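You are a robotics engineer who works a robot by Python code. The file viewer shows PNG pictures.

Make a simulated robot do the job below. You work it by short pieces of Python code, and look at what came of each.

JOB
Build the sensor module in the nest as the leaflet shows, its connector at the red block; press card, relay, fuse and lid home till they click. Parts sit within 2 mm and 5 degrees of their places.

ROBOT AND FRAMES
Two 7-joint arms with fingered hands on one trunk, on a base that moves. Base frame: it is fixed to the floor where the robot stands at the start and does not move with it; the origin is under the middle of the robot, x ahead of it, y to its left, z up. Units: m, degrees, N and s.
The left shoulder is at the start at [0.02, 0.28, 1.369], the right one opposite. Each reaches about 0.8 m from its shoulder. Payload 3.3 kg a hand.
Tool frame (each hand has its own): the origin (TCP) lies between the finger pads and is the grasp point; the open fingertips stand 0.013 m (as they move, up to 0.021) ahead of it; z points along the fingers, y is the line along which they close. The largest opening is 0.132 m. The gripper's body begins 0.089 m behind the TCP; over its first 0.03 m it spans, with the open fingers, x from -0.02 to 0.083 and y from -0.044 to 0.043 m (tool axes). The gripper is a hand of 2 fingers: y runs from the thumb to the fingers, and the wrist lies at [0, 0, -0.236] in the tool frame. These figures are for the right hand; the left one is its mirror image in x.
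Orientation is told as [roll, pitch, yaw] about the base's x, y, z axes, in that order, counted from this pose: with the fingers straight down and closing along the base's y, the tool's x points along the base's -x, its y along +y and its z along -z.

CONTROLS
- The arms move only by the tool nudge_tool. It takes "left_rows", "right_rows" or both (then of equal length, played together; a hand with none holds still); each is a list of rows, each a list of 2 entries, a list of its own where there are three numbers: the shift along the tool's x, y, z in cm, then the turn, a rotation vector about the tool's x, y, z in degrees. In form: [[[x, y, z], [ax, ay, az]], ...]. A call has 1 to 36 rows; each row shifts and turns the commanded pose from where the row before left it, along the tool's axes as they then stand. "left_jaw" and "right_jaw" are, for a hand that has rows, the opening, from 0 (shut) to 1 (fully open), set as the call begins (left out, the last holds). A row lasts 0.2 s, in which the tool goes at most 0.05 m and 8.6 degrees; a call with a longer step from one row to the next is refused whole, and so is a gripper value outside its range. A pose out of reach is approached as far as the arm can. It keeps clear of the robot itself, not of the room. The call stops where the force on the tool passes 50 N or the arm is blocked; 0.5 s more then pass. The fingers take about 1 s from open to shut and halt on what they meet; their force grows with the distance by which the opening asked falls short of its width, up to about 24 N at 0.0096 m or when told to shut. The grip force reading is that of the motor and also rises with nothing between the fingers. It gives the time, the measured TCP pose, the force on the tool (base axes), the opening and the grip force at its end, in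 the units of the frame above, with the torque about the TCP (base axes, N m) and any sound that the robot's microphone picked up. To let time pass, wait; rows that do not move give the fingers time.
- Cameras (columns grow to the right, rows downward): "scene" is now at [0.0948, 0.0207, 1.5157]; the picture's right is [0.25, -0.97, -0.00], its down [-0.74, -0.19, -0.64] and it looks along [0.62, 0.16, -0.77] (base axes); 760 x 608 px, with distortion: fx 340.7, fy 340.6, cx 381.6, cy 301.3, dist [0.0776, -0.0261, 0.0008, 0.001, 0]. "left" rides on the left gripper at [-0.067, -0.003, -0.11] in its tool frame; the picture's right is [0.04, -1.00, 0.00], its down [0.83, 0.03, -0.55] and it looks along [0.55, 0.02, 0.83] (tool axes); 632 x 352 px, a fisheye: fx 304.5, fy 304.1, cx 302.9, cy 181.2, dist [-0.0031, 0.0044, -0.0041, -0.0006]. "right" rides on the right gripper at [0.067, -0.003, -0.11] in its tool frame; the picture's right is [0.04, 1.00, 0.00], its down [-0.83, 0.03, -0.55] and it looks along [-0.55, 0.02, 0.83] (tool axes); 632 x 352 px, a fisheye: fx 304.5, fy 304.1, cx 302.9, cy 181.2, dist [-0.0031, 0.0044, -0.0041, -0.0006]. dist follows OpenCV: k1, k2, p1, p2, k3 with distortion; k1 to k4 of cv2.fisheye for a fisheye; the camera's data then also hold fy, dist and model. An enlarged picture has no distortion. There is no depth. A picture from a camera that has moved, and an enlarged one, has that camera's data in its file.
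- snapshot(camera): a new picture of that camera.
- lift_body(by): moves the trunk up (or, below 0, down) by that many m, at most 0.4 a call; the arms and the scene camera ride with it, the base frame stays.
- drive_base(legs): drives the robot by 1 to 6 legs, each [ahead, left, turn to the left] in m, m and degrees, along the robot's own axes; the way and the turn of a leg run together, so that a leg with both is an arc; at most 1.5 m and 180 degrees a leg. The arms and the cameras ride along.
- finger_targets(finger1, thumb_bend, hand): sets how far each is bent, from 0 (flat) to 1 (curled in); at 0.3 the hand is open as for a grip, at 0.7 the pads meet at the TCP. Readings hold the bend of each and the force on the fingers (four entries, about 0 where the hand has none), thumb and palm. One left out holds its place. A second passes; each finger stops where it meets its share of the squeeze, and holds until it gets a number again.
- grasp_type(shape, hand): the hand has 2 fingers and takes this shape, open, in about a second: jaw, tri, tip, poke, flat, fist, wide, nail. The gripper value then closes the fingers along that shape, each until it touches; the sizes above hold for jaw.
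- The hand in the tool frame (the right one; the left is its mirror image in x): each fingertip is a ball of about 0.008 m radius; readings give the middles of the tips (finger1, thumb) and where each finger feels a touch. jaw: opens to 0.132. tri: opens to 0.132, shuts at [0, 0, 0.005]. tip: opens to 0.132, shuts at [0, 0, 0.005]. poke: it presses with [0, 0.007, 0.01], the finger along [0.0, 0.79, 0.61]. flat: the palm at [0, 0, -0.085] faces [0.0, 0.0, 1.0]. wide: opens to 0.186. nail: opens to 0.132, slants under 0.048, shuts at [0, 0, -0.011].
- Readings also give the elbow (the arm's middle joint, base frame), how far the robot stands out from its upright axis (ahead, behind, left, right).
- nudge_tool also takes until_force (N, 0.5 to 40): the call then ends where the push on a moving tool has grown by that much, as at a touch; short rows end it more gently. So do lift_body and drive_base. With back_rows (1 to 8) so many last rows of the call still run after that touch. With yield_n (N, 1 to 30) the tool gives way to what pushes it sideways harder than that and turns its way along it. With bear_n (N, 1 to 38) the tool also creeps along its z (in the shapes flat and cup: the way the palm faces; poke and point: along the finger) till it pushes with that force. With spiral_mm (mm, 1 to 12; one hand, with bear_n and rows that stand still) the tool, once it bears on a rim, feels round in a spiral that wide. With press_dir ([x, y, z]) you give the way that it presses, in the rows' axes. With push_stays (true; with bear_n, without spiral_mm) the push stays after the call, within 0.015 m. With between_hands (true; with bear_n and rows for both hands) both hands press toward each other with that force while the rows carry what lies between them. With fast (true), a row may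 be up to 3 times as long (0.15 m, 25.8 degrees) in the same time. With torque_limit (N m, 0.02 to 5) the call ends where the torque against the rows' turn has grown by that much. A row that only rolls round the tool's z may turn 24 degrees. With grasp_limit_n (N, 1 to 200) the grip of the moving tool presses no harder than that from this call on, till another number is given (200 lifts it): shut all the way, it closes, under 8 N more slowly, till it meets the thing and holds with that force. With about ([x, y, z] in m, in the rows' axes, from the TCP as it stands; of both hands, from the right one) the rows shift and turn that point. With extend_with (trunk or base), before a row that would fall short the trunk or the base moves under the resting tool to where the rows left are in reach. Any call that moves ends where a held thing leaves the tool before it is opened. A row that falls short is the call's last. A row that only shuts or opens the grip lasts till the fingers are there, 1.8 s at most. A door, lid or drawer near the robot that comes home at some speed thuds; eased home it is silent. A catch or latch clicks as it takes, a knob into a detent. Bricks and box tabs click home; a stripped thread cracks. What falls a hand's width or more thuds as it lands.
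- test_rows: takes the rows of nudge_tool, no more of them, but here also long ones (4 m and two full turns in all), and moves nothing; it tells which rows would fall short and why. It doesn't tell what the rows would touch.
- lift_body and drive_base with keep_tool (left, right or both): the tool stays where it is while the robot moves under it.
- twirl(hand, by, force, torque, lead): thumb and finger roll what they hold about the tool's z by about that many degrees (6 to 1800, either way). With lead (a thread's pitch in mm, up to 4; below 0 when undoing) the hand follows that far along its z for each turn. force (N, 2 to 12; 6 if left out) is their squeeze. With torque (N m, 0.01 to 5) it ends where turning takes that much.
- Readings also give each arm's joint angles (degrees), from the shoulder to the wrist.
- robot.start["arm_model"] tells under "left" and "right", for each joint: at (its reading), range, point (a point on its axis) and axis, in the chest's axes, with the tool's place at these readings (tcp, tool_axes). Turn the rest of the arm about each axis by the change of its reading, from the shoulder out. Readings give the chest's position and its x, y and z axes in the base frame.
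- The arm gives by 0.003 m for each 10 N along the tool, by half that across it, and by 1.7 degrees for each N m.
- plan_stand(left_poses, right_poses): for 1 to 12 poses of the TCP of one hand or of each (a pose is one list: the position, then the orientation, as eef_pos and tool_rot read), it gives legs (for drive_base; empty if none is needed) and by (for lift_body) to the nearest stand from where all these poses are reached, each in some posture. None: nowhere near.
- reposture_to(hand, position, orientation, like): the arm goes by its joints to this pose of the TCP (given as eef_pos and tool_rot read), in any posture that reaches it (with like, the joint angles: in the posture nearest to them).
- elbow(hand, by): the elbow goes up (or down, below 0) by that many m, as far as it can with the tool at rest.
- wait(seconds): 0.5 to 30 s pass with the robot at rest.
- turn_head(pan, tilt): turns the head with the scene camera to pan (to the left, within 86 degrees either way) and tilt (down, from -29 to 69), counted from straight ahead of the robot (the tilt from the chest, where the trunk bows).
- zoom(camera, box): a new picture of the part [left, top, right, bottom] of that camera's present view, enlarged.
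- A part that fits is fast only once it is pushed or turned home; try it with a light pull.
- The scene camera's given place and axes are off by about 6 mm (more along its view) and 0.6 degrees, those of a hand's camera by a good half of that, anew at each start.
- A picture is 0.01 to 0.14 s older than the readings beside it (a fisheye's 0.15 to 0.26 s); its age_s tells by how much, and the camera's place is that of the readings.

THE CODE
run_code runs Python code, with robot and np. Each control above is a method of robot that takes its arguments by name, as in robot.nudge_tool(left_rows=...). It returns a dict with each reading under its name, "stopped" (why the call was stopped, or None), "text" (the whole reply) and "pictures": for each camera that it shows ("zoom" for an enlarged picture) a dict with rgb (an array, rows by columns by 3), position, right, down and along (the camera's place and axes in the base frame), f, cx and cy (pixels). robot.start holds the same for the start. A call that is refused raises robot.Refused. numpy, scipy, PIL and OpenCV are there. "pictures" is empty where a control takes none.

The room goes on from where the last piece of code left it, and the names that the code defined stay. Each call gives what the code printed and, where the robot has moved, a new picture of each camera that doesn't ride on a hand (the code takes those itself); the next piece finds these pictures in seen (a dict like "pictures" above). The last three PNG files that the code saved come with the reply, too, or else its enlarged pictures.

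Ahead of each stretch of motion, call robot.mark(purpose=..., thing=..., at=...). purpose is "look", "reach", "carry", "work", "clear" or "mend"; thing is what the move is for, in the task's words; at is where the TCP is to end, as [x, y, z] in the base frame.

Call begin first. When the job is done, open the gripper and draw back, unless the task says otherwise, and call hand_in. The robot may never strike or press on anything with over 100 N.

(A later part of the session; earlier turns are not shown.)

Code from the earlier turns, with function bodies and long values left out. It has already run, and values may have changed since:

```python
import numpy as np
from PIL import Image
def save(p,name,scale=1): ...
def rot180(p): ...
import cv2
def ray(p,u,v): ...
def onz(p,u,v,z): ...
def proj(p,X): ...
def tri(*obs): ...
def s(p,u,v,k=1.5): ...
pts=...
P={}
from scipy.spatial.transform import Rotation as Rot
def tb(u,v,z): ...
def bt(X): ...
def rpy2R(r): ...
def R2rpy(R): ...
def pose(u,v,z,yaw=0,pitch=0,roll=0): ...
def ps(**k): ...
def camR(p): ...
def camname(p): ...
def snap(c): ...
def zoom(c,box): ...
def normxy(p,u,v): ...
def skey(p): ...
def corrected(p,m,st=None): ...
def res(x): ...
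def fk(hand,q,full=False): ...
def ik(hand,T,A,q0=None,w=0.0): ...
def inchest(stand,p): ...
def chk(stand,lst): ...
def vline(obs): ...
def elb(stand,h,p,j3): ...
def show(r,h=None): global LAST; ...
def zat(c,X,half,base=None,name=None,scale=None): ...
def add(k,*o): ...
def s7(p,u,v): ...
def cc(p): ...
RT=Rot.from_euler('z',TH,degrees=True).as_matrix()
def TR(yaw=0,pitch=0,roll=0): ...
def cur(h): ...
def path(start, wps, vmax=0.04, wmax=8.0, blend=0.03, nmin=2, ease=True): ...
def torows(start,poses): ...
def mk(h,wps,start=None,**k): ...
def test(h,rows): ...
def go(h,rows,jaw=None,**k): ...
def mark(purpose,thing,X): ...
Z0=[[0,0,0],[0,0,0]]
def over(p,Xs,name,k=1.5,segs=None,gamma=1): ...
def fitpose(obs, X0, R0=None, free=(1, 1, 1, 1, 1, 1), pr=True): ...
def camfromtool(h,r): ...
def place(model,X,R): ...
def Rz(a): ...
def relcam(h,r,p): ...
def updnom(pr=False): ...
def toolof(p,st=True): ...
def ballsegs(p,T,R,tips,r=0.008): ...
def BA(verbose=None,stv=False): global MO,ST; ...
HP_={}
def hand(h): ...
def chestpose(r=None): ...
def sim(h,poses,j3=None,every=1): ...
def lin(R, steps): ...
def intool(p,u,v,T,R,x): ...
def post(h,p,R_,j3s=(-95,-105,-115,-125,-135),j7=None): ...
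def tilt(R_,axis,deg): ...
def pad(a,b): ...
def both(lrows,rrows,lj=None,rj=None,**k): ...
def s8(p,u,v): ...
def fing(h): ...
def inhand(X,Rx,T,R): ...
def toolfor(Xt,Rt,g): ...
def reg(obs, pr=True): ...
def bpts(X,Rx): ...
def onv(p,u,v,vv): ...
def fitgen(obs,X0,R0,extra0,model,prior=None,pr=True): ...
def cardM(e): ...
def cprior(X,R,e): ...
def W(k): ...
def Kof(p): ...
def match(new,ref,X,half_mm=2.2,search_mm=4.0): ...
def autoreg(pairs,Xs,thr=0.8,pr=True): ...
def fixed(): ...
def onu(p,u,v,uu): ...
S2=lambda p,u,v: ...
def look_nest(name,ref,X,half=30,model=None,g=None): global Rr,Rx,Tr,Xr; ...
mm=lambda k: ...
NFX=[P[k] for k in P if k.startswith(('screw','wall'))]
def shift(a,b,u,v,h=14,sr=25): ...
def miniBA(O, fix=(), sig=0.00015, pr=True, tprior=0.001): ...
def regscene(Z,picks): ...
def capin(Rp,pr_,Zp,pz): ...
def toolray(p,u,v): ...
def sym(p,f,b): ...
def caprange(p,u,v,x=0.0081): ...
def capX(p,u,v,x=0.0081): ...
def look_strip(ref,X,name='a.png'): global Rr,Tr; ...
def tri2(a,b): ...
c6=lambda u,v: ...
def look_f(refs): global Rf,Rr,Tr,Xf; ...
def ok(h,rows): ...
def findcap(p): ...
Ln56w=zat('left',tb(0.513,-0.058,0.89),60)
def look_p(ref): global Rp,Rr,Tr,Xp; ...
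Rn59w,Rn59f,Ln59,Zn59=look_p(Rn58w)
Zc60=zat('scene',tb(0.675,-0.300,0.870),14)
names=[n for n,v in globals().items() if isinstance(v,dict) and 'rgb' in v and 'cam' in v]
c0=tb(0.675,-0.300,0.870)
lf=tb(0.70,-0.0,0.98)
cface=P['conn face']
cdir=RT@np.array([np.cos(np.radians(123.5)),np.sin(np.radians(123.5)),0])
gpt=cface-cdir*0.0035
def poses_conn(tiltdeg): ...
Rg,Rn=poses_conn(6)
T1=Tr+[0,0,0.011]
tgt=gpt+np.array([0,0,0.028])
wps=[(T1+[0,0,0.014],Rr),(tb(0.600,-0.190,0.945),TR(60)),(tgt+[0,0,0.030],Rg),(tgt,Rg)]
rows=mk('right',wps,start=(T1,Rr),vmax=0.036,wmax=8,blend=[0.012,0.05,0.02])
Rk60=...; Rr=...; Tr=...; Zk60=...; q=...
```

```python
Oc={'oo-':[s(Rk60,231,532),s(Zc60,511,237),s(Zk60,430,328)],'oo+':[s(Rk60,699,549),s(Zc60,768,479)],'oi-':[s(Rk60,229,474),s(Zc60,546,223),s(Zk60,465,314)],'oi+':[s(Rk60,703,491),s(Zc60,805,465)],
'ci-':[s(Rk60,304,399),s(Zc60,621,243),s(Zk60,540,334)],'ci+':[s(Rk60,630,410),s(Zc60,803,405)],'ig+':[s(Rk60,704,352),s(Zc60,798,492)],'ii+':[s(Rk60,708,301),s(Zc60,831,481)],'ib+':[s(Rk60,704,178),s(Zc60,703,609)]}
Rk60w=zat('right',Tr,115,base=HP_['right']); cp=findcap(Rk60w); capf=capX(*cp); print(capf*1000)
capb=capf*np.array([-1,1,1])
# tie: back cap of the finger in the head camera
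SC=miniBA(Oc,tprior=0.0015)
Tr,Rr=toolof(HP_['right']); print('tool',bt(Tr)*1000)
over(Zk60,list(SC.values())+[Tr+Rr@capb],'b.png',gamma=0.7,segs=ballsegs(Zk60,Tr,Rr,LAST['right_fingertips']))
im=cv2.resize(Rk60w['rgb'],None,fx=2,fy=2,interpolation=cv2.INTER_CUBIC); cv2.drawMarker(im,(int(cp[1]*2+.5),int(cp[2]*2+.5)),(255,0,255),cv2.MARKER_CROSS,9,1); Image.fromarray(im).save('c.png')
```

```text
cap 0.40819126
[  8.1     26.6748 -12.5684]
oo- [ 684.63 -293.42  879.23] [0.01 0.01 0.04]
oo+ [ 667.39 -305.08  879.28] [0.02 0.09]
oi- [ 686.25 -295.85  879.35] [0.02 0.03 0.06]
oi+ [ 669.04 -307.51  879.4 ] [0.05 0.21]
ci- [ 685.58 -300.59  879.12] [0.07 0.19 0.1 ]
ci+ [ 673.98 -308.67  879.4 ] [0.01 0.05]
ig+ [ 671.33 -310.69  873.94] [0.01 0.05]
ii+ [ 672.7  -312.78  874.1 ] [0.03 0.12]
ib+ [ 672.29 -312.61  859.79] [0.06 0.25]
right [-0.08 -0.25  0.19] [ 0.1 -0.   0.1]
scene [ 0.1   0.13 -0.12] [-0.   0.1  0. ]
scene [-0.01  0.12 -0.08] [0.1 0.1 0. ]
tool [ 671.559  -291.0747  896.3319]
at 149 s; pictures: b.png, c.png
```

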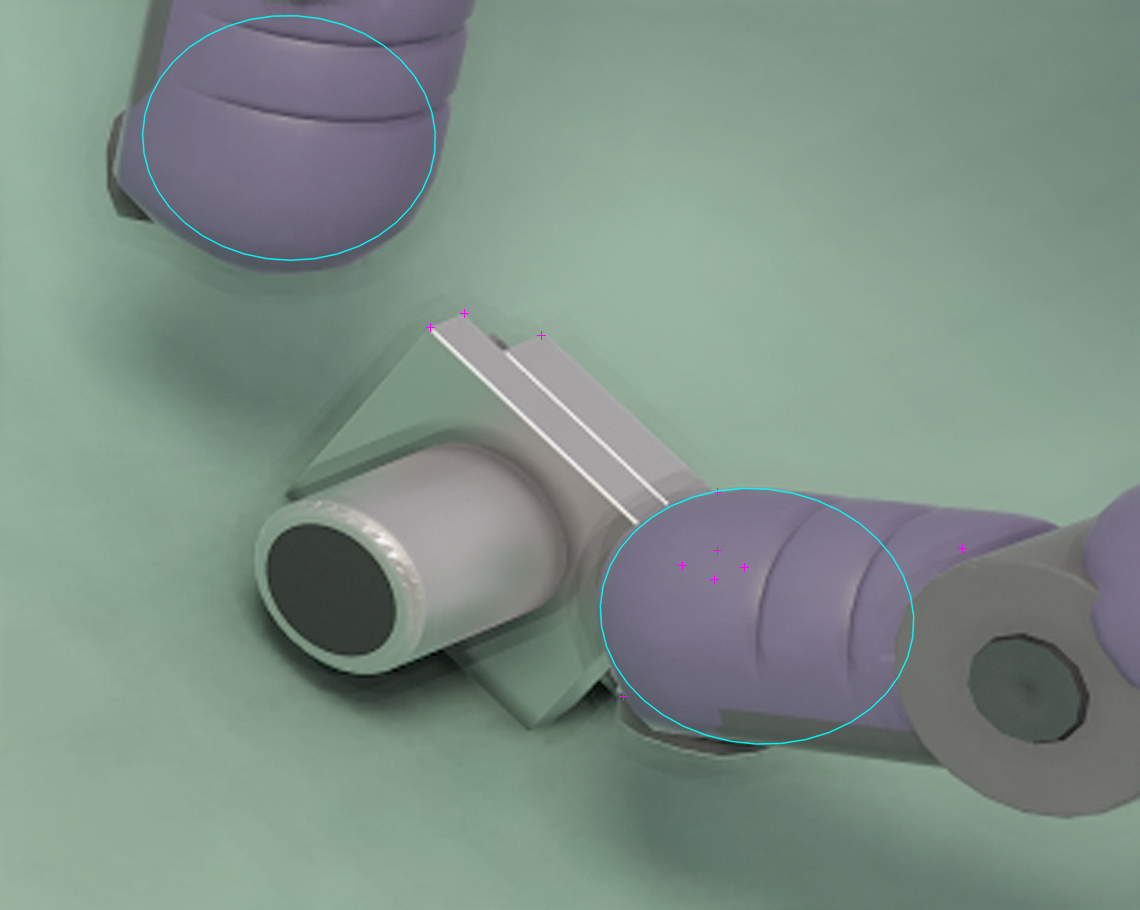

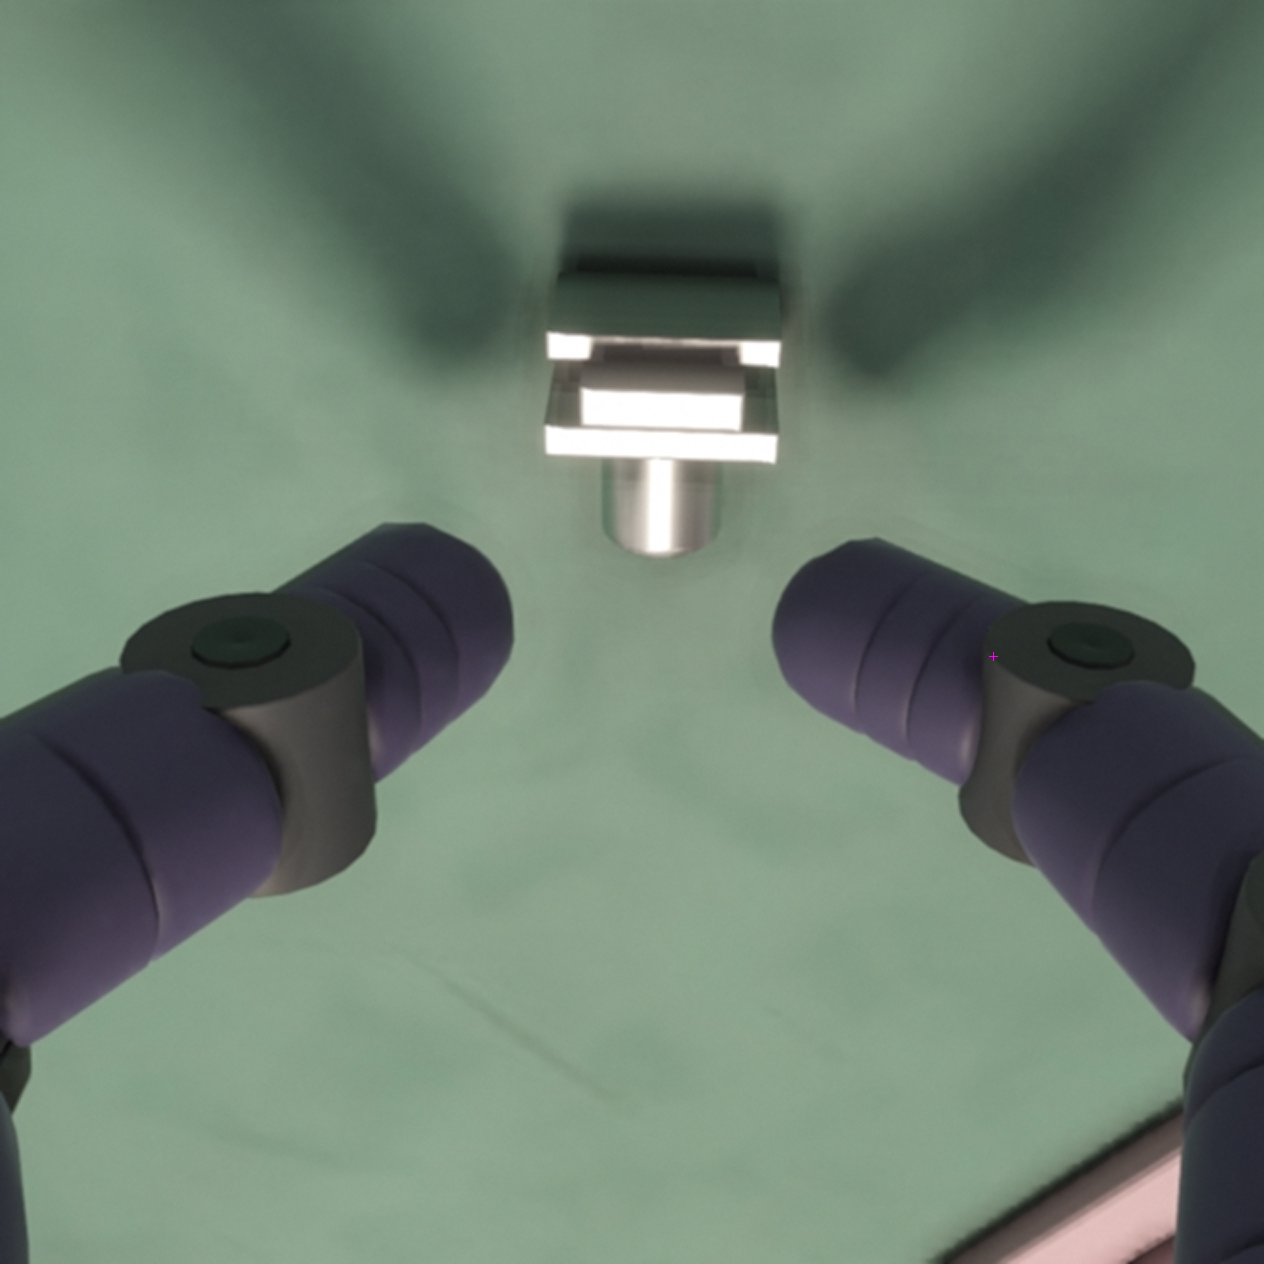

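```python
yv=(SC['oo+']-SC['oo-'])+(SC['oi+']-SC['oi-']); yv[2]=0; yv/=np.linalg.norm(yv); xv=np.cross(yv,[0,0,1]); Rc0=np.stack([xv,yv,[0,0,1]],1)
Xc0=(SC['oo+']+SC['oo-'])/2
print('yaw',np.degrees(np.arctan2(*(RT.T@xv)[[1,0]])), bt(Xc0)*1000)
loc=lambda X:np.round(Rc0.T@(X-Xc0)*1000,2)
for k in SC: print(k,loc(SC[k]))
def onloc(p,u,v,ax,val):
    o,d=ray(cc(p),u,v); o=Rc0.T@(o-Xc0); d=Rc0.T@d; return np.round((o+d*(val/1000-o[ax])/d[ax])*1000,2)
print('flange bottom +',onloc(*s(Zc60,612,645),1,10.4),onloc(*s(Zc60,612,645),0,0))
print('flange bottom -',onloc(*s(Zc60,364,406),1,-10.4),onloc(*s(Zc60,364,406),0,0))
print('face centre',onloc(*s(Zc60,411,501),1,0))
print('inner bottom',onloc(*s(Rk60,704,178),0,-9.35),onloc(*s(Rk60,257,163),0,-9.35))
print('barrel sides',onloc(*s(Rk60,345,620),2,-9.3),onloc(*s(Rk60,590,630),2,-9.3),'end top',onloc(*s(Rk60,465,742),2,-3.8))
print('tool',loc(Tr))
```

```text
yaw 124.10305736169646 [ 676.0123 -299.2514  879.2545]
oo- [ -0.   -10.41  -0.03]
oo+ [ 0.   10.41  0.03]
oi- [ -2.92 -10.39   0.1 ]
oi+ [-2.93 10.4   0.15]
ci- [-6.48 -7.17 -0.14]
ci+ [-6.66  6.96  0.15]
ig+ [-6.85 10.29 -5.31]
ii+ [-9.34 10.33 -5.16]
ib+ [ -8.97  10.58 -19.47]
flange bottom + [ -0.5   10.4  -18.93] [  0.    10.55 -18.46]
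flange bottom - [ -0.09 -10.4  -18.68] [  0.   -10.37 -18.59]
face centre [12.92  0.   -9.22]
inner bottom [ -9.35  10.58 -18.59] [ -9.35 -10.52 -18.47]
barrel sides [ 9.76 -5.95 -9.3 ] [ 9.84  6.04 -9.3 ] end top [13.01  0.13 -3.8 ]
tool [ 9.27 -0.9  17.08]
at 149 s; pictures: none, as the robot has not moved
```

```python
CONN=[[[0,-10.4,0],[0,10.4,0],[-2.93,10.4,0],[-2.93,-10.4,0],[0,-10.4,0],[0,-10.4,-18.5],[0,10.4,-18.5],[0,10.4,0]],[[-2.93,-7.05,0],[-6.75,-7.05,0],[-6.75,7.05,0],[-2.93,7.05,0]],[[-6.8,-10.4,-5.25],[-6.8,10.4,-5.25],[-9.33,10.4,-5.25],[-9.33,-10.4,-5.25],[-6.8,-10.4,-5.25]],[[-9.33,-10.4,-5.25],[-9.33,-10.4,-18.5],[-9.33,10.4,-18.5],[-9.33,10.4,-5.25]],[[13,6*np.cos(a),-9.25+6*np.sin(a)] for a in np.linspace(0,2*np.pi,30)]]
tgt=Xc0+Rc0@np.array([8.45,0.3,-2.3])/1000
Rg=TR(124.1)@Rot.from_euler('y',-6,degrees=True).as_matrix()
rows=mk('right',[(tgt+[0,0,0.010],Rg),(tgt,Rg)],start=(Tr,Rr),vmax=0.005,blend=0.004)
r=go('right',rows,until_force=3); r=robot.wait(seconds=0.5); show(r,'right'); fing('right')
CP=list(SC.values())
hand('right'); Rk61=zat('right',tb(0.675,-0.298,0.872),50,base=HP_['right']); autoreg((Rk61,Rk60),CP); Tr,Rr=toolof(HP_['right']); print('tool',loc(Tr))
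over(Rk61,[],'a.png',gamma=0.7,segs=place(CONN,Xc0,Rc0)+ballsegs(Rk61,Tr,Rr,LAST['right_fingertips']))
Zk61=zat('scene',tb(0.675,-0.300,0.875),24); over(Zk61,[],'b.png',gamma=0.7,segs=place(CONN,Xc0,Rc0)+ballsegs(Zk61,Tr,Rr,LAST['right_fingertips']))
```

```text
t 150.3 stopped: None
  right tab [ 0.6701 -0.2924  0.876 ] rot [  0.1   -6.1  123.75] F [0.0, -0.3, 0.1] M [0.0, 0.0, 0.01] w 0.0209 gf 0.0
    q [107.1, 12.7, -130.7, 52.9, -67.0, 39.7, -84.9] elbow [ 0.4703 -0.3454  1.2185] tips [[0.0002, 0.019, 0.0057], [-0.0001, -0.0202, 0.0051]]
   ["right joints allow a turn about the tool's z of: [270.0, -100.0]", 'stops so far: 1']
   chest [ 0.1898 -0.0065  1.1614]
t 150.8 stopped: None
  right tab [ 0.6699 -0.2922  0.8759] rot [  0.2   -6.1  123.75] F [-0.6, -0.3, -0.3] M [0.0, 0.02, -0.01] w 0.0209 gf 0.0
    q [107.1, 12.7, -130.8, 52.9, -67.0, 39.7, -84.9] elbow [ 0.4675 -0.3452  1.22  ] tips [[0.0002, 0.019, 0.0057], [-0.0001, -0.0202, 0.0051]]
   ['stops so far: 1']
   chest [ 0.1896 -0.0066  1.1615]
   fingers [0.0, 0.2, 0.0, 0.0, 0.0, 0.0] touch None meanF [-0.21, 0.15, -0.11]
autoreg right 8 pts rms 0.125 [ 0.51 -0.85  0.44] [-0.5 -0.  -0.1]
tool [ 8.69  1.26 -2.98]
at 151 s; pictures: scene, a.png, b.png
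```

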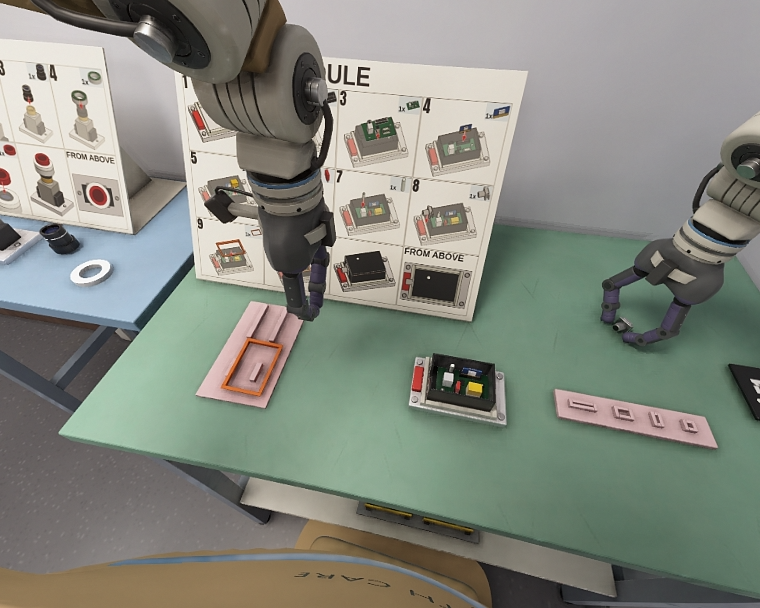

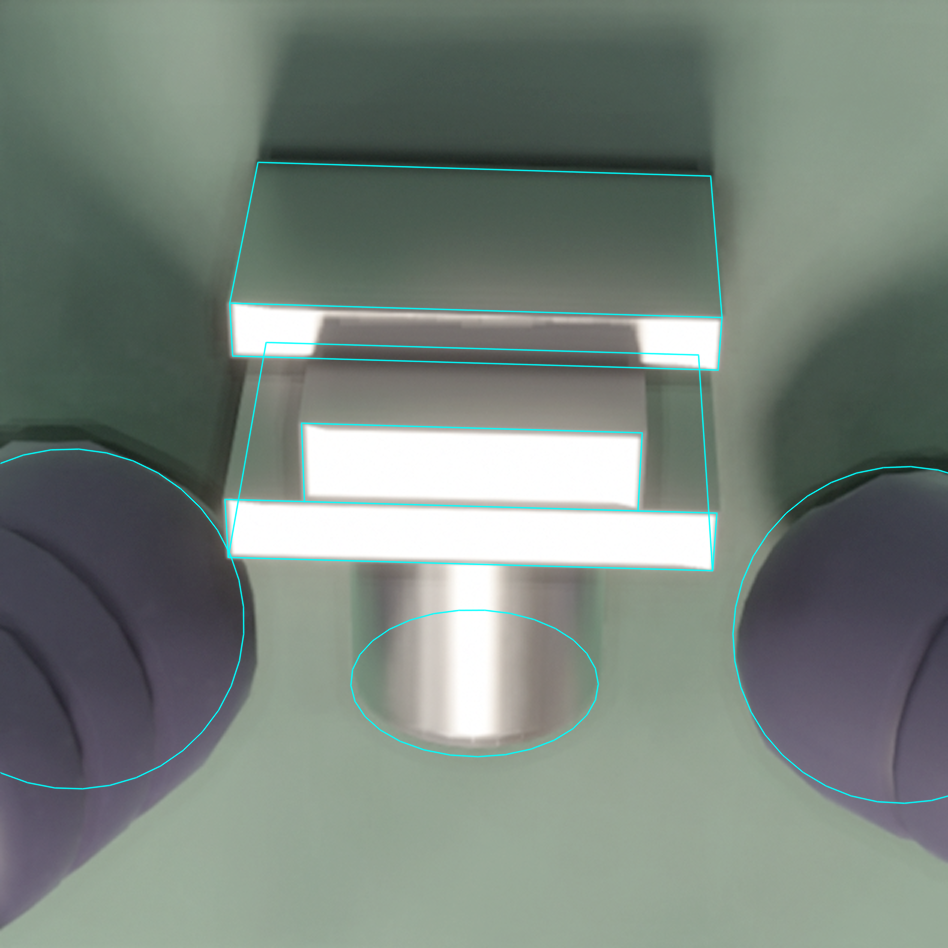

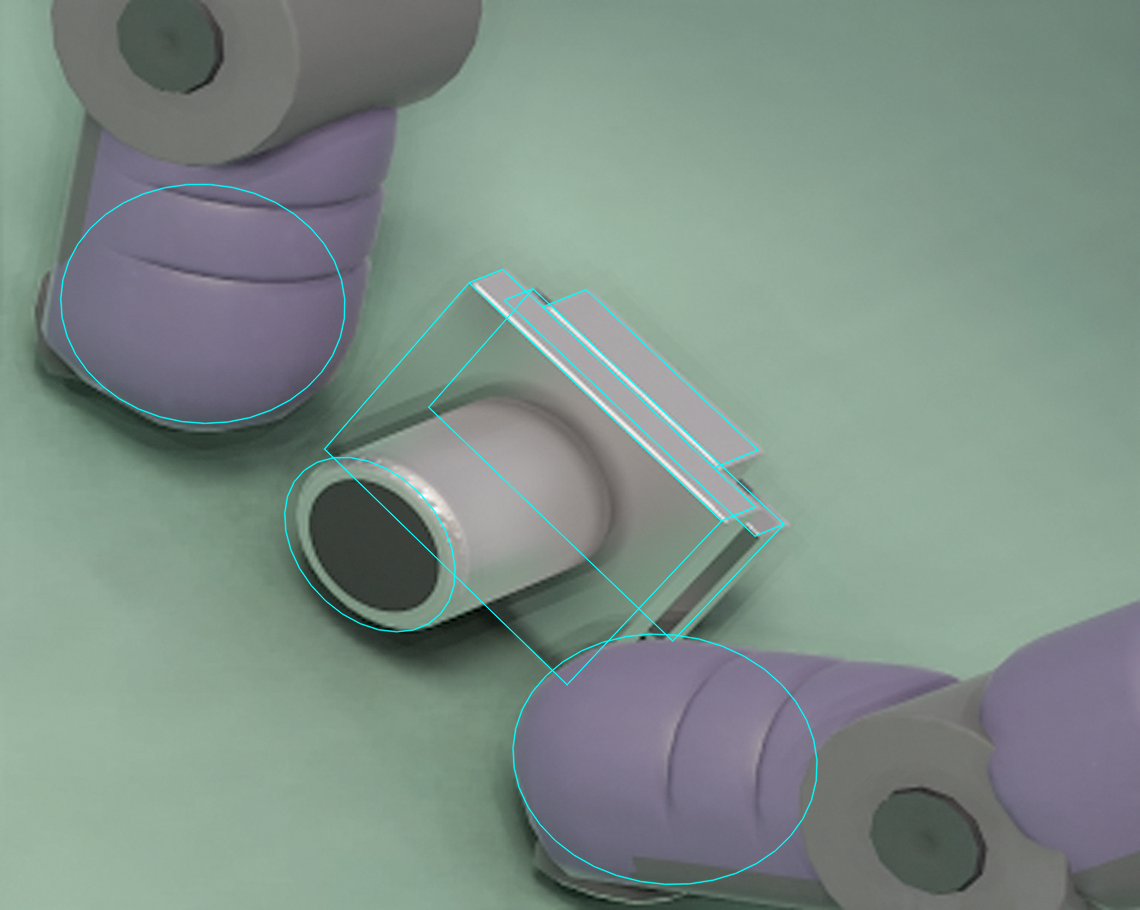

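```python
d=RT.T@(Rc0@np.array([0,-0.9,0.3]))
r=go('right',lin(Rr,[d]))
r=go('right',[Z0,Z0],jaw=0,grasp_limit_n=7); fing('right')
hand('right'); Rk62=zat('right',tb(0.675,-0.298,0.872),50,base=HP_['right']); Tr,Rr=toolof(HP_['right'])
over(Rk62,[],'a.png',gamma=0.7,segs=place(CONN,Xc0,Rc0))
Zk62=zat('scene',tb(0.675,-0.300,0.875),24); over(Zk62,[],'b.png',gamma=0.7,segs=place(CONN,Xc0,Rc0))
```

```text
t 151.3 stopped: None
  right tab [ 0.6698 -0.2913  0.8777] rot [  0.1   -6.1  123.75] F [-0.4, 0.4, 0.6] M [0.0, 0.0, -0.01] w 0.0209 gf 0.0
    q [107.1, 12.2, -131.1, 52.2, -67.0, 40.3, -85.1] elbow [ 0.4719 -0.3422  1.2162] tips [[0.0002, 0.019, 0.0057], [-0.0001, -0.0202, 0.0051]]
   ["right joints allow a turn about the tool's z of: [270.0, -100.0]", 'stops so far: 1']
   chest [ 0.1896 -0.0066  1.1615]
t 152.5 stopped: None
  right tab [ 0.6698 -0.2914  0.8775] rot [  0.2   -6.1  123.75] F [-0.1, 0.2, 0.0] M [0.0, -0.02, -0.03] w 0.0081 gf 6.9
    q [107.1, 12.2, -131.1, 52.2, -67.0, 40.2, -85.1] elbow [ 0.4719 -0.3422  1.2162] tips [[0.0004, 0.011, 0.0049], [-0.001, -0.0126, 0.0043]]
   ["right joints allow a turn about the tool's z of: [270.0, -100.0]", 'stops so far: 1']
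   chest [ 0.1896 -0.0066  1.1615]
   fingers [6.3, 0.1, 0.0, 0.1, 6.6, 0.0] touch [[0.0002, 0.0052, 0.0057], [-0.0002, -0.0058, 0.0061]] meanF [-0.3, 0.06, -0.2]
at 153 s; pictures: scene, a.png, b.png
```

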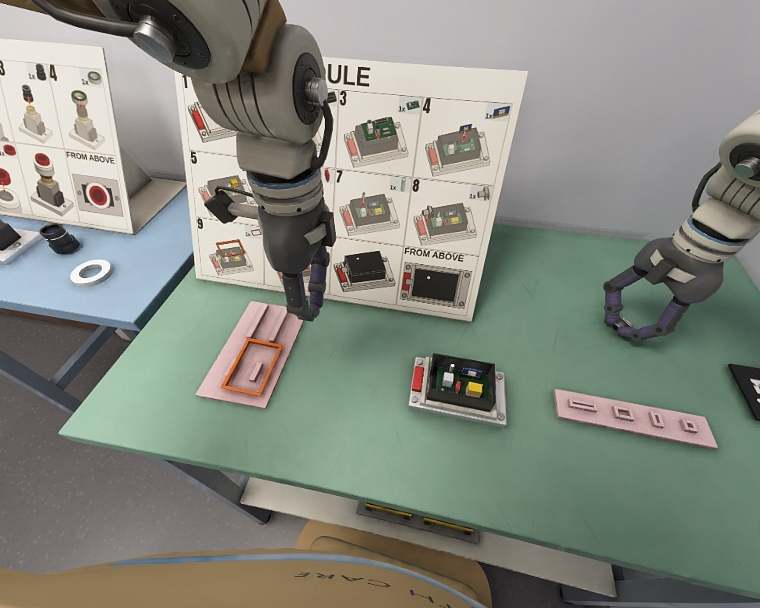

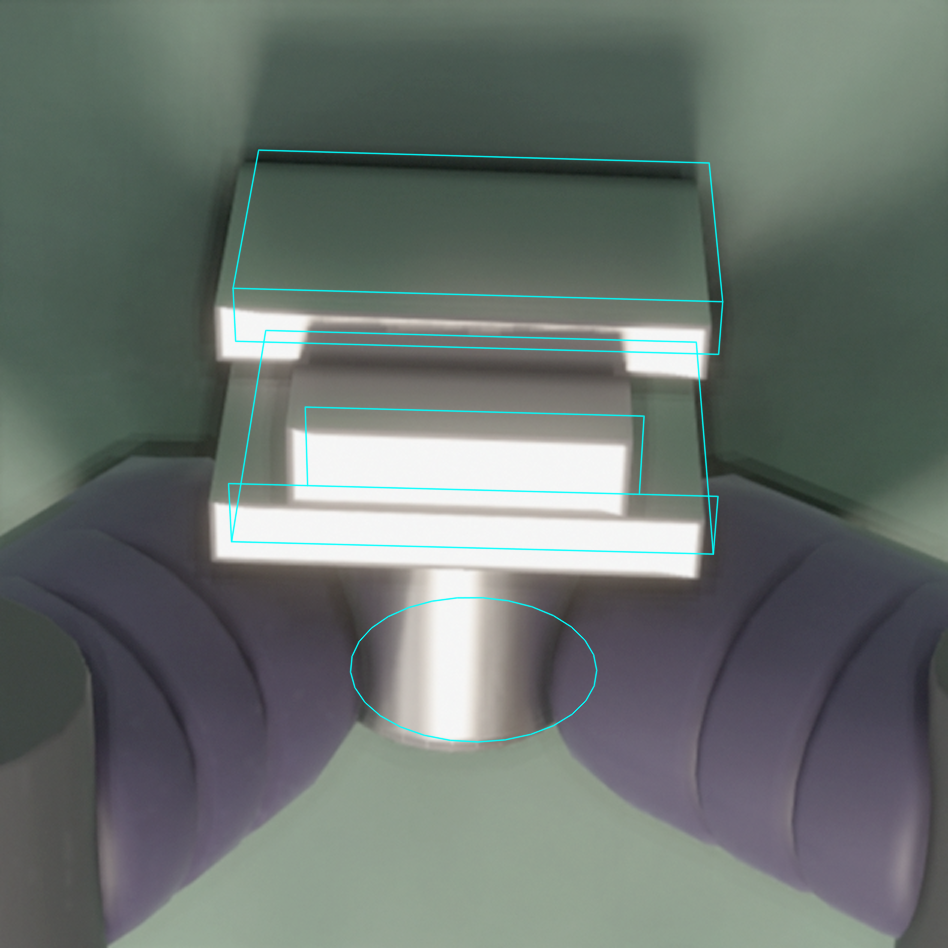

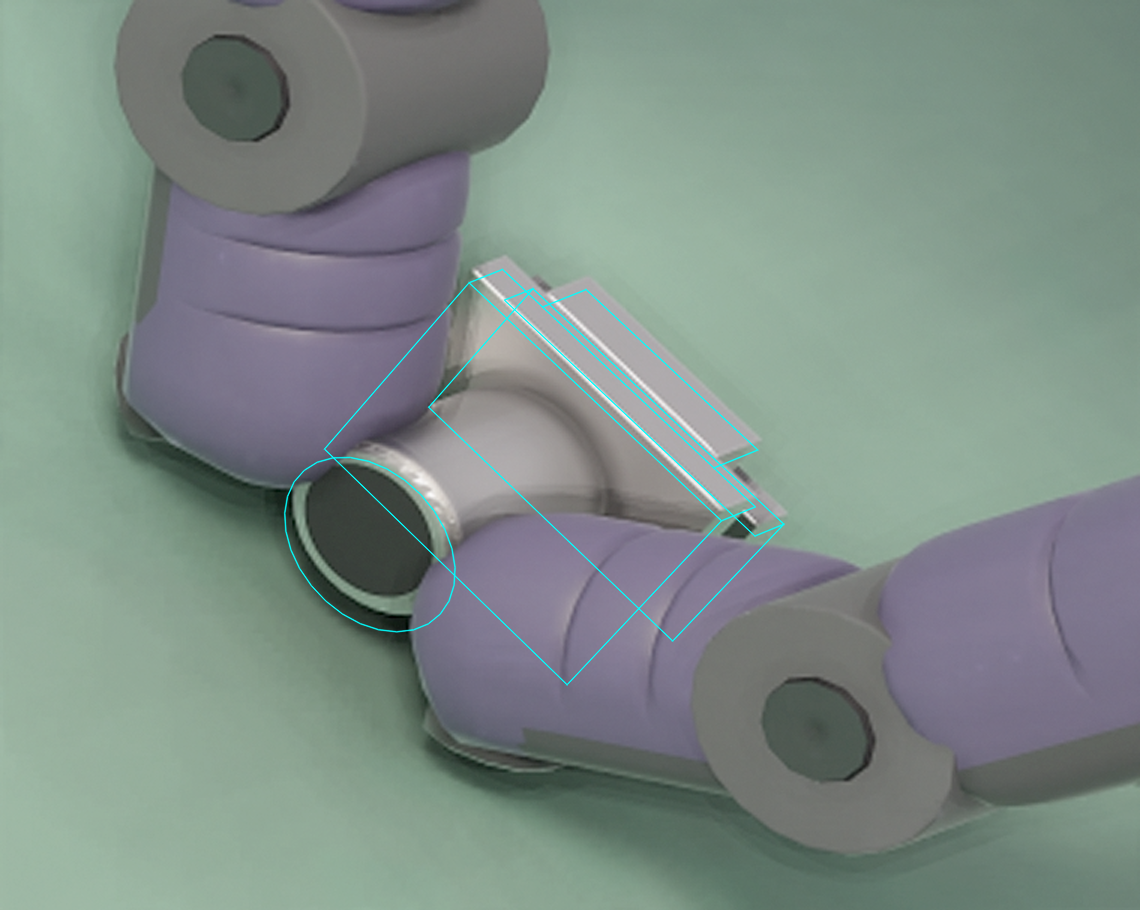

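```python
CM={'oo-':(0,-10.4,0),'oo+':(0,10.4,0),'oi-':(-2.93,-10.4,0),'oi+':(-2.93,10.4,0),'ci-':(-6.65,-7.05,0),'ci+':(-6.65,7.05,0),'ig-':(-6.83,-10.4,-5.25),'ig+':(-6.83,10.4,-5.25),'ii-':(-9.33,-10.4,-5.25),'ii+':(-9.33,10.4,-5.25),'ib-':(-9.33,-10.4,-18.5),'ib+':(-9.33,10.4,-18.5)}
pk={'oo-':(214,558),'oo+':(697,577),'oi-':(212,501),'oi+':(702,521),'ci-':(292,428),'ci+':(628,443),'ig-':(219,358),'ig+':(706,378),'ii-':(217,305),'ii+':(710,329),'ib-':(243,163),'ib+':(696,181)}
Xc,Rc=fitpose([(CM[k],*s(Rk62,*pk[k])) for k in pk],Xc0,Rc0)
gk=inhand(Xc,Rc,Tr,Rr); print(gk[0]*1000)
Rk_t=RT@Rot.from_euler('z',90.4,degrees=True).as_matrix()
Xk_h=tb(0.5127,-0.0139,0.9295)
Th,Rh=toolfor(Xk_h,Rk_t,gk); print(bt(Th)*1000,Rot.from_matrix(RT.T@Rh).as_euler('xyz',degrees=True))
wps=[(Tr+[0,0,0.050],Rr),(tb(0.530,-0.045,0.942),Rh),(Th+[0,0,0.011],Rh),(Th,Rh)]
rows=mk('right',wps,start=(Tr,Rr),vmax=0.030,blend=[0.035,0.02,0.007])
if ok('right',rows+lin(Rh,[[0,0,-12],[0,0,-12]])):
    mark('carry','connector',Th-[0,0,0.0235])
    r=go('right',rows); r=robot.wait(seconds=0.5); show(r,'right'); fing('right')
    Tr,Rr=hand('right')
    Rn63w=zat('right',tb(0.513,-0.035,0.895),125,base=HP_['right']); over(Rn63w,NFX,'a.png',k=2,gamma=0.8)
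    Ln63=zat('left',tb(0.513,-0.017,0.905),35); over(Ln63,[],'b.png',gamma=0.6)
    Zn63=zat('scene',tb(0.513,-0.03,0.90),40); over(Zn63,NFX,'c.png',gamma=0.7)
```

```text
pose tab [ 676.2 -298.4  880. ] rpy [ -0.33   0.63 122.93] res [0.05 0.06 0.02 0.01 0.08 0.08 0.06 0.07 0.06 0.12 0.05 0.05]
[ 8.2994 -0.6145 -3.3021]
[511.8971  -5.285  927.1982] [179.5183   6.7279 -88.9328]
20 rows: every row is in reach
t 157.0 stopped: None
  right tab [ 0.5097 -0.0072  0.9274] rot [ 0.6  -6.8  91.15] F [1.0, -0.1, -0.4] M [0.0, -0.01, 0.0] w 0.0072 gf 7.4
    q [112.8, -6.2, -99.8, 91.8, -70.0, 20.0, 6.4] elbow [ 0.4595 -0.2412  1.2617] tips [[0.0004, 0.011, 0.0049], [-0.001, -0.0126, 0.0043]]
   ["right joints allow a turn about the tool's z of: [170.0, -180.0]", 'stops so far: 1']
   chest [ 0.1897 -0.0067  1.1635]
t 157.5 stopped: None
  right tab [ 0.5097 -0.0072  0.9274] rot [ 0.6  -6.8  91.15] F [0.5, 0.2, -0.7] M [-0.04, -0.01, 0.02] w 0.0072 gf 6.9
    q [112.8, -6.2, -99.8, 91.8, -70.0, 20.0, 6.5] elbow [ 0.4595 -0.2412  1.2617] tips [[0.0004, 0.011, 0.0049], [-0.001, -0.0126, 0.0043]]
   ['stops so far: 1']
   chest [ 0.1897 -0.0067  1.1635]
   fingers [6.0, 0.1, 0.1, 0.1, 6.2, 0.0] touch [[0.0002, 0.0062, 0.0057], [0.0002, -0.006, 0.0059]] meanF [-0.01, 0.12, -0.39]
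at 158 s; pictures: scene, a.png, b.png, c.png
```

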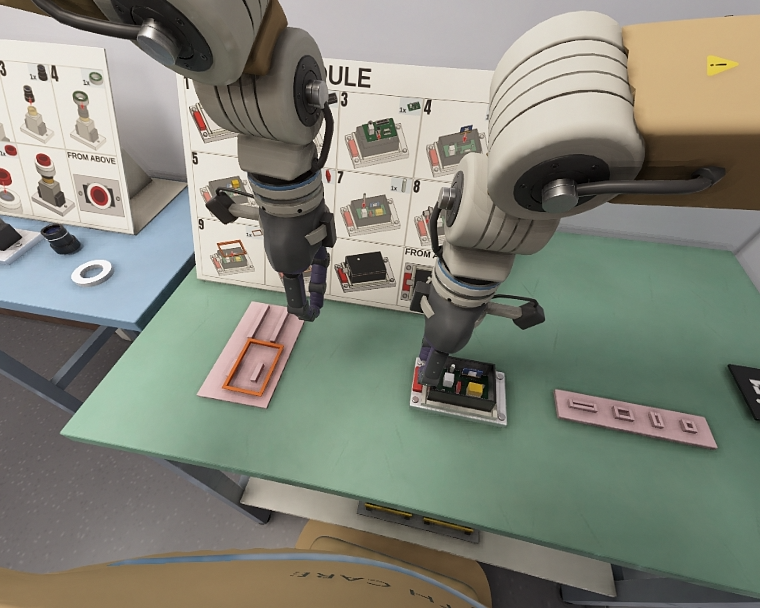

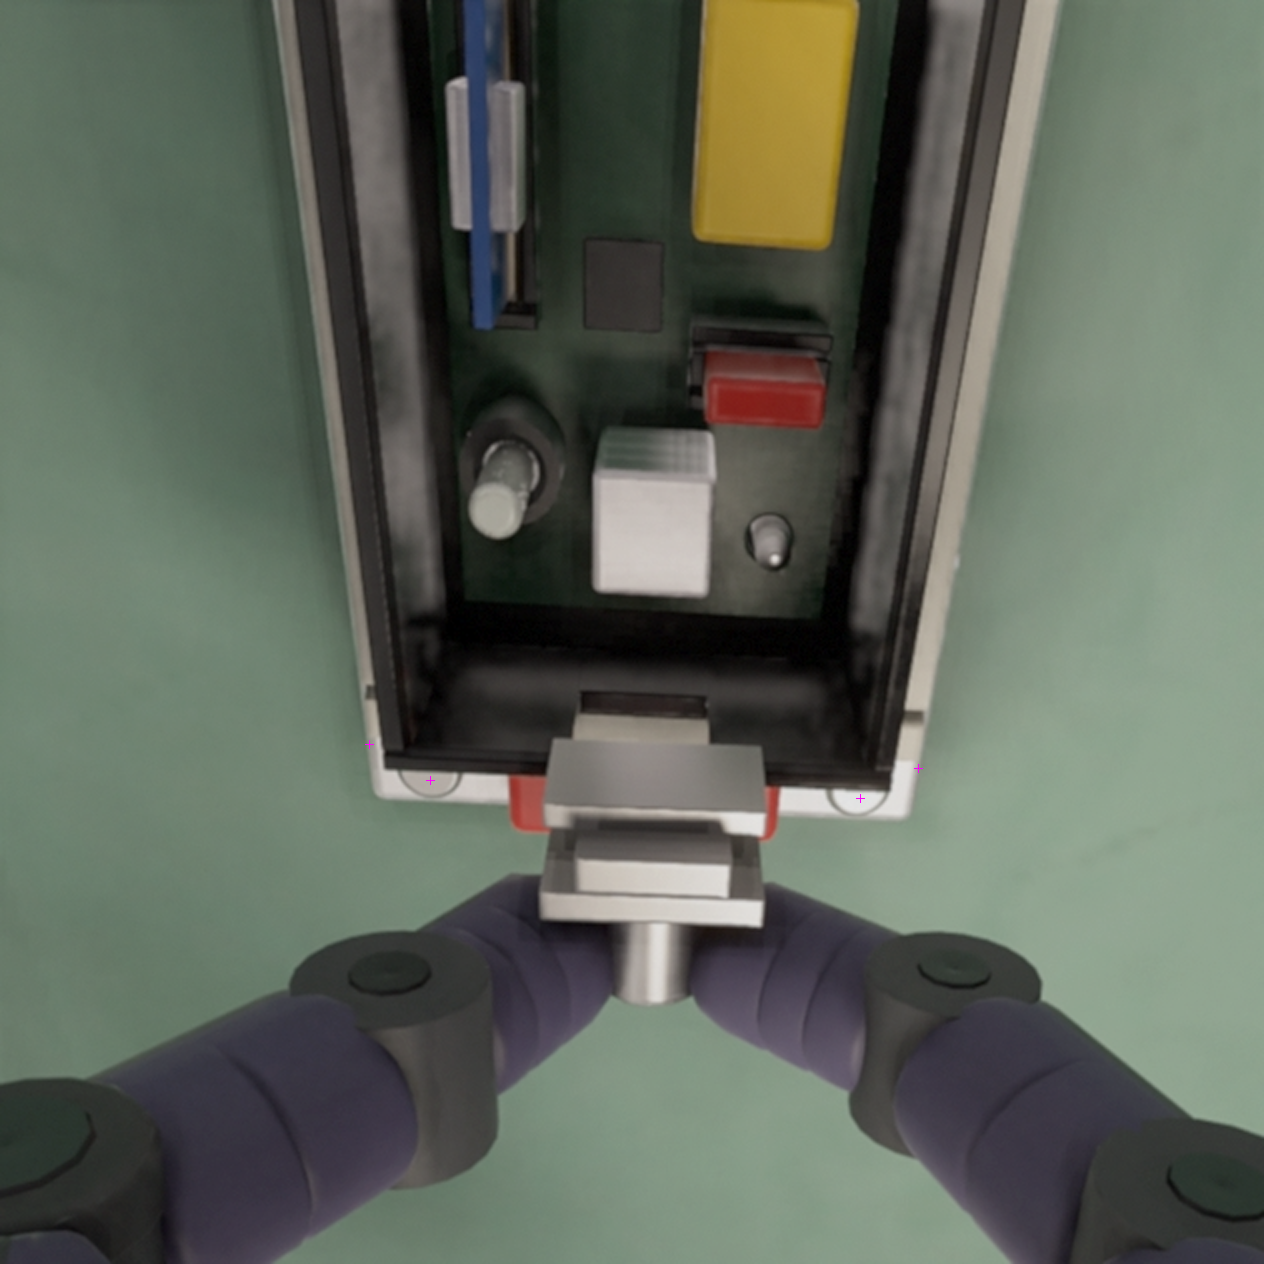

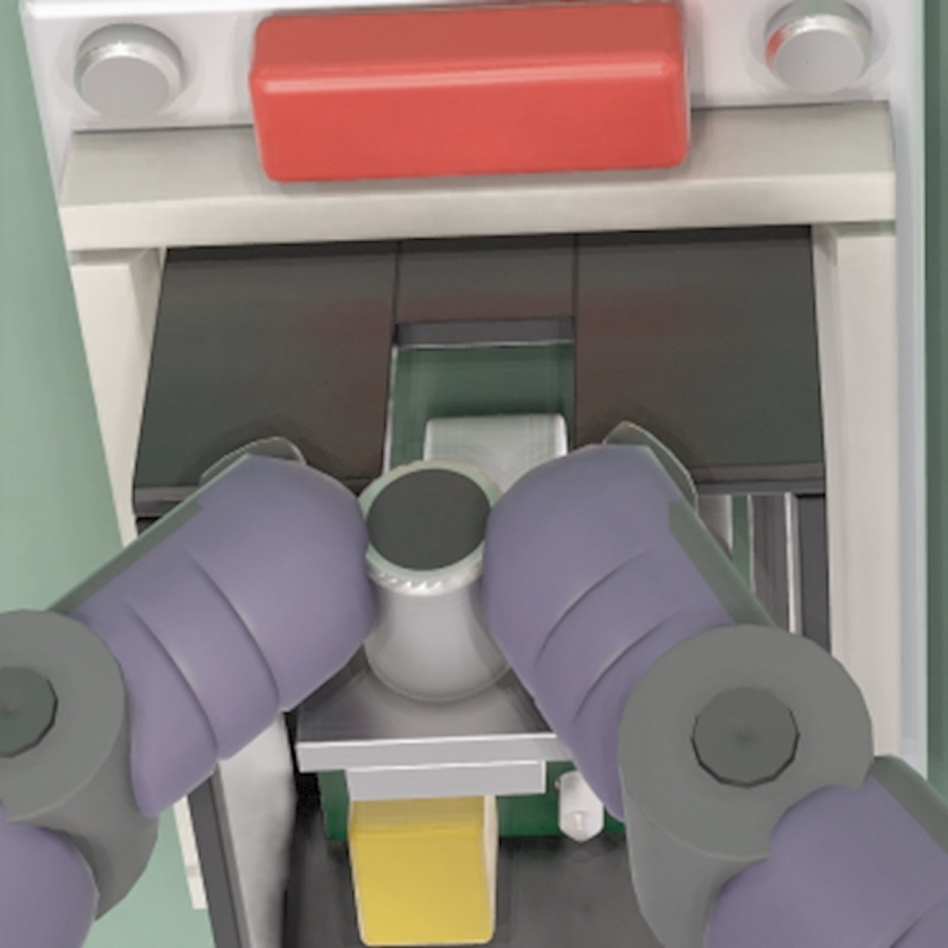

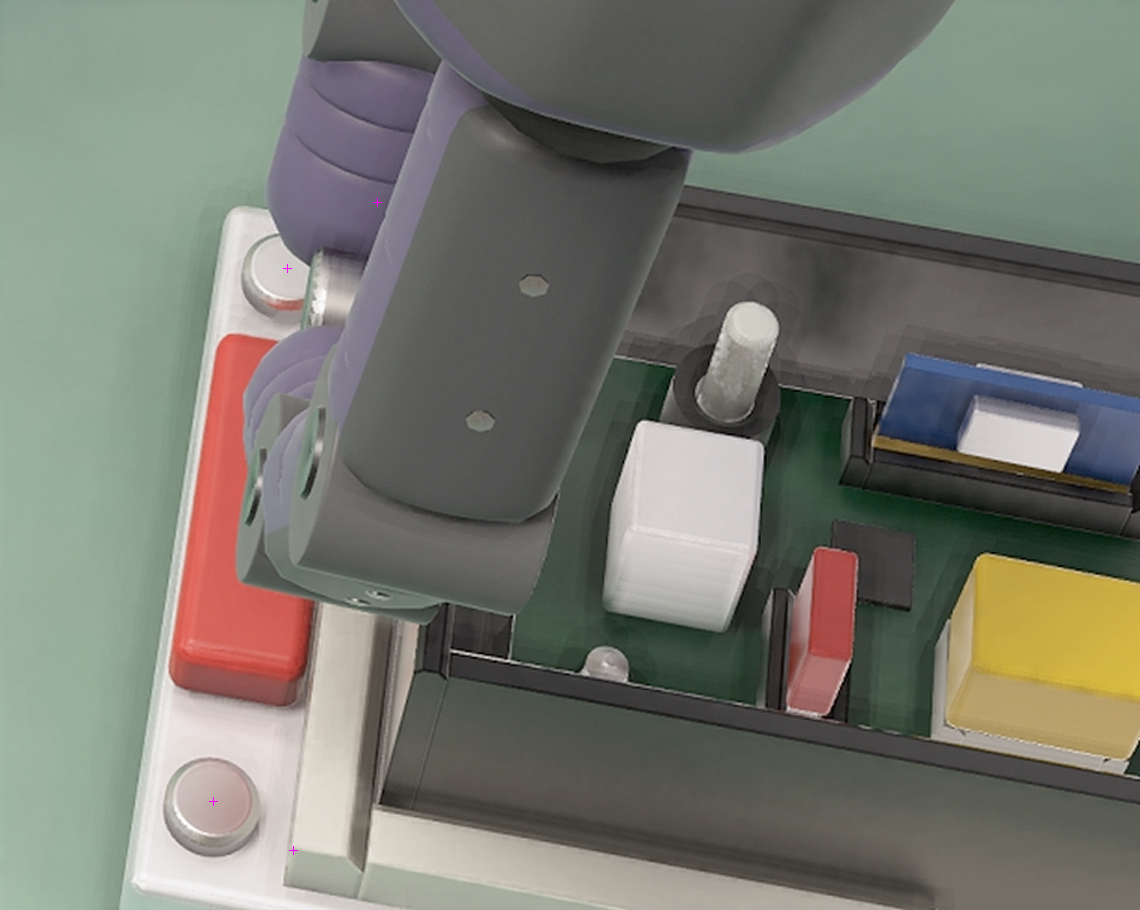

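```python
Rn63z=zat('right',tb(0.513,-0.019,0.905),62,base=HP_['right']); over(Rn63z,[],'a.png',k=2,gamma=0.55)
Ln63z=zat('left',tb(0.513,-0.017,0.910),25); over(Ln63z,[],'b.png',k=2,gamma=0.55)
over(Ln56w,[],'c.png',k=2,gamma=0.55)
```

```text
at 158 s; pictures: a.png, b.png, c.png
```

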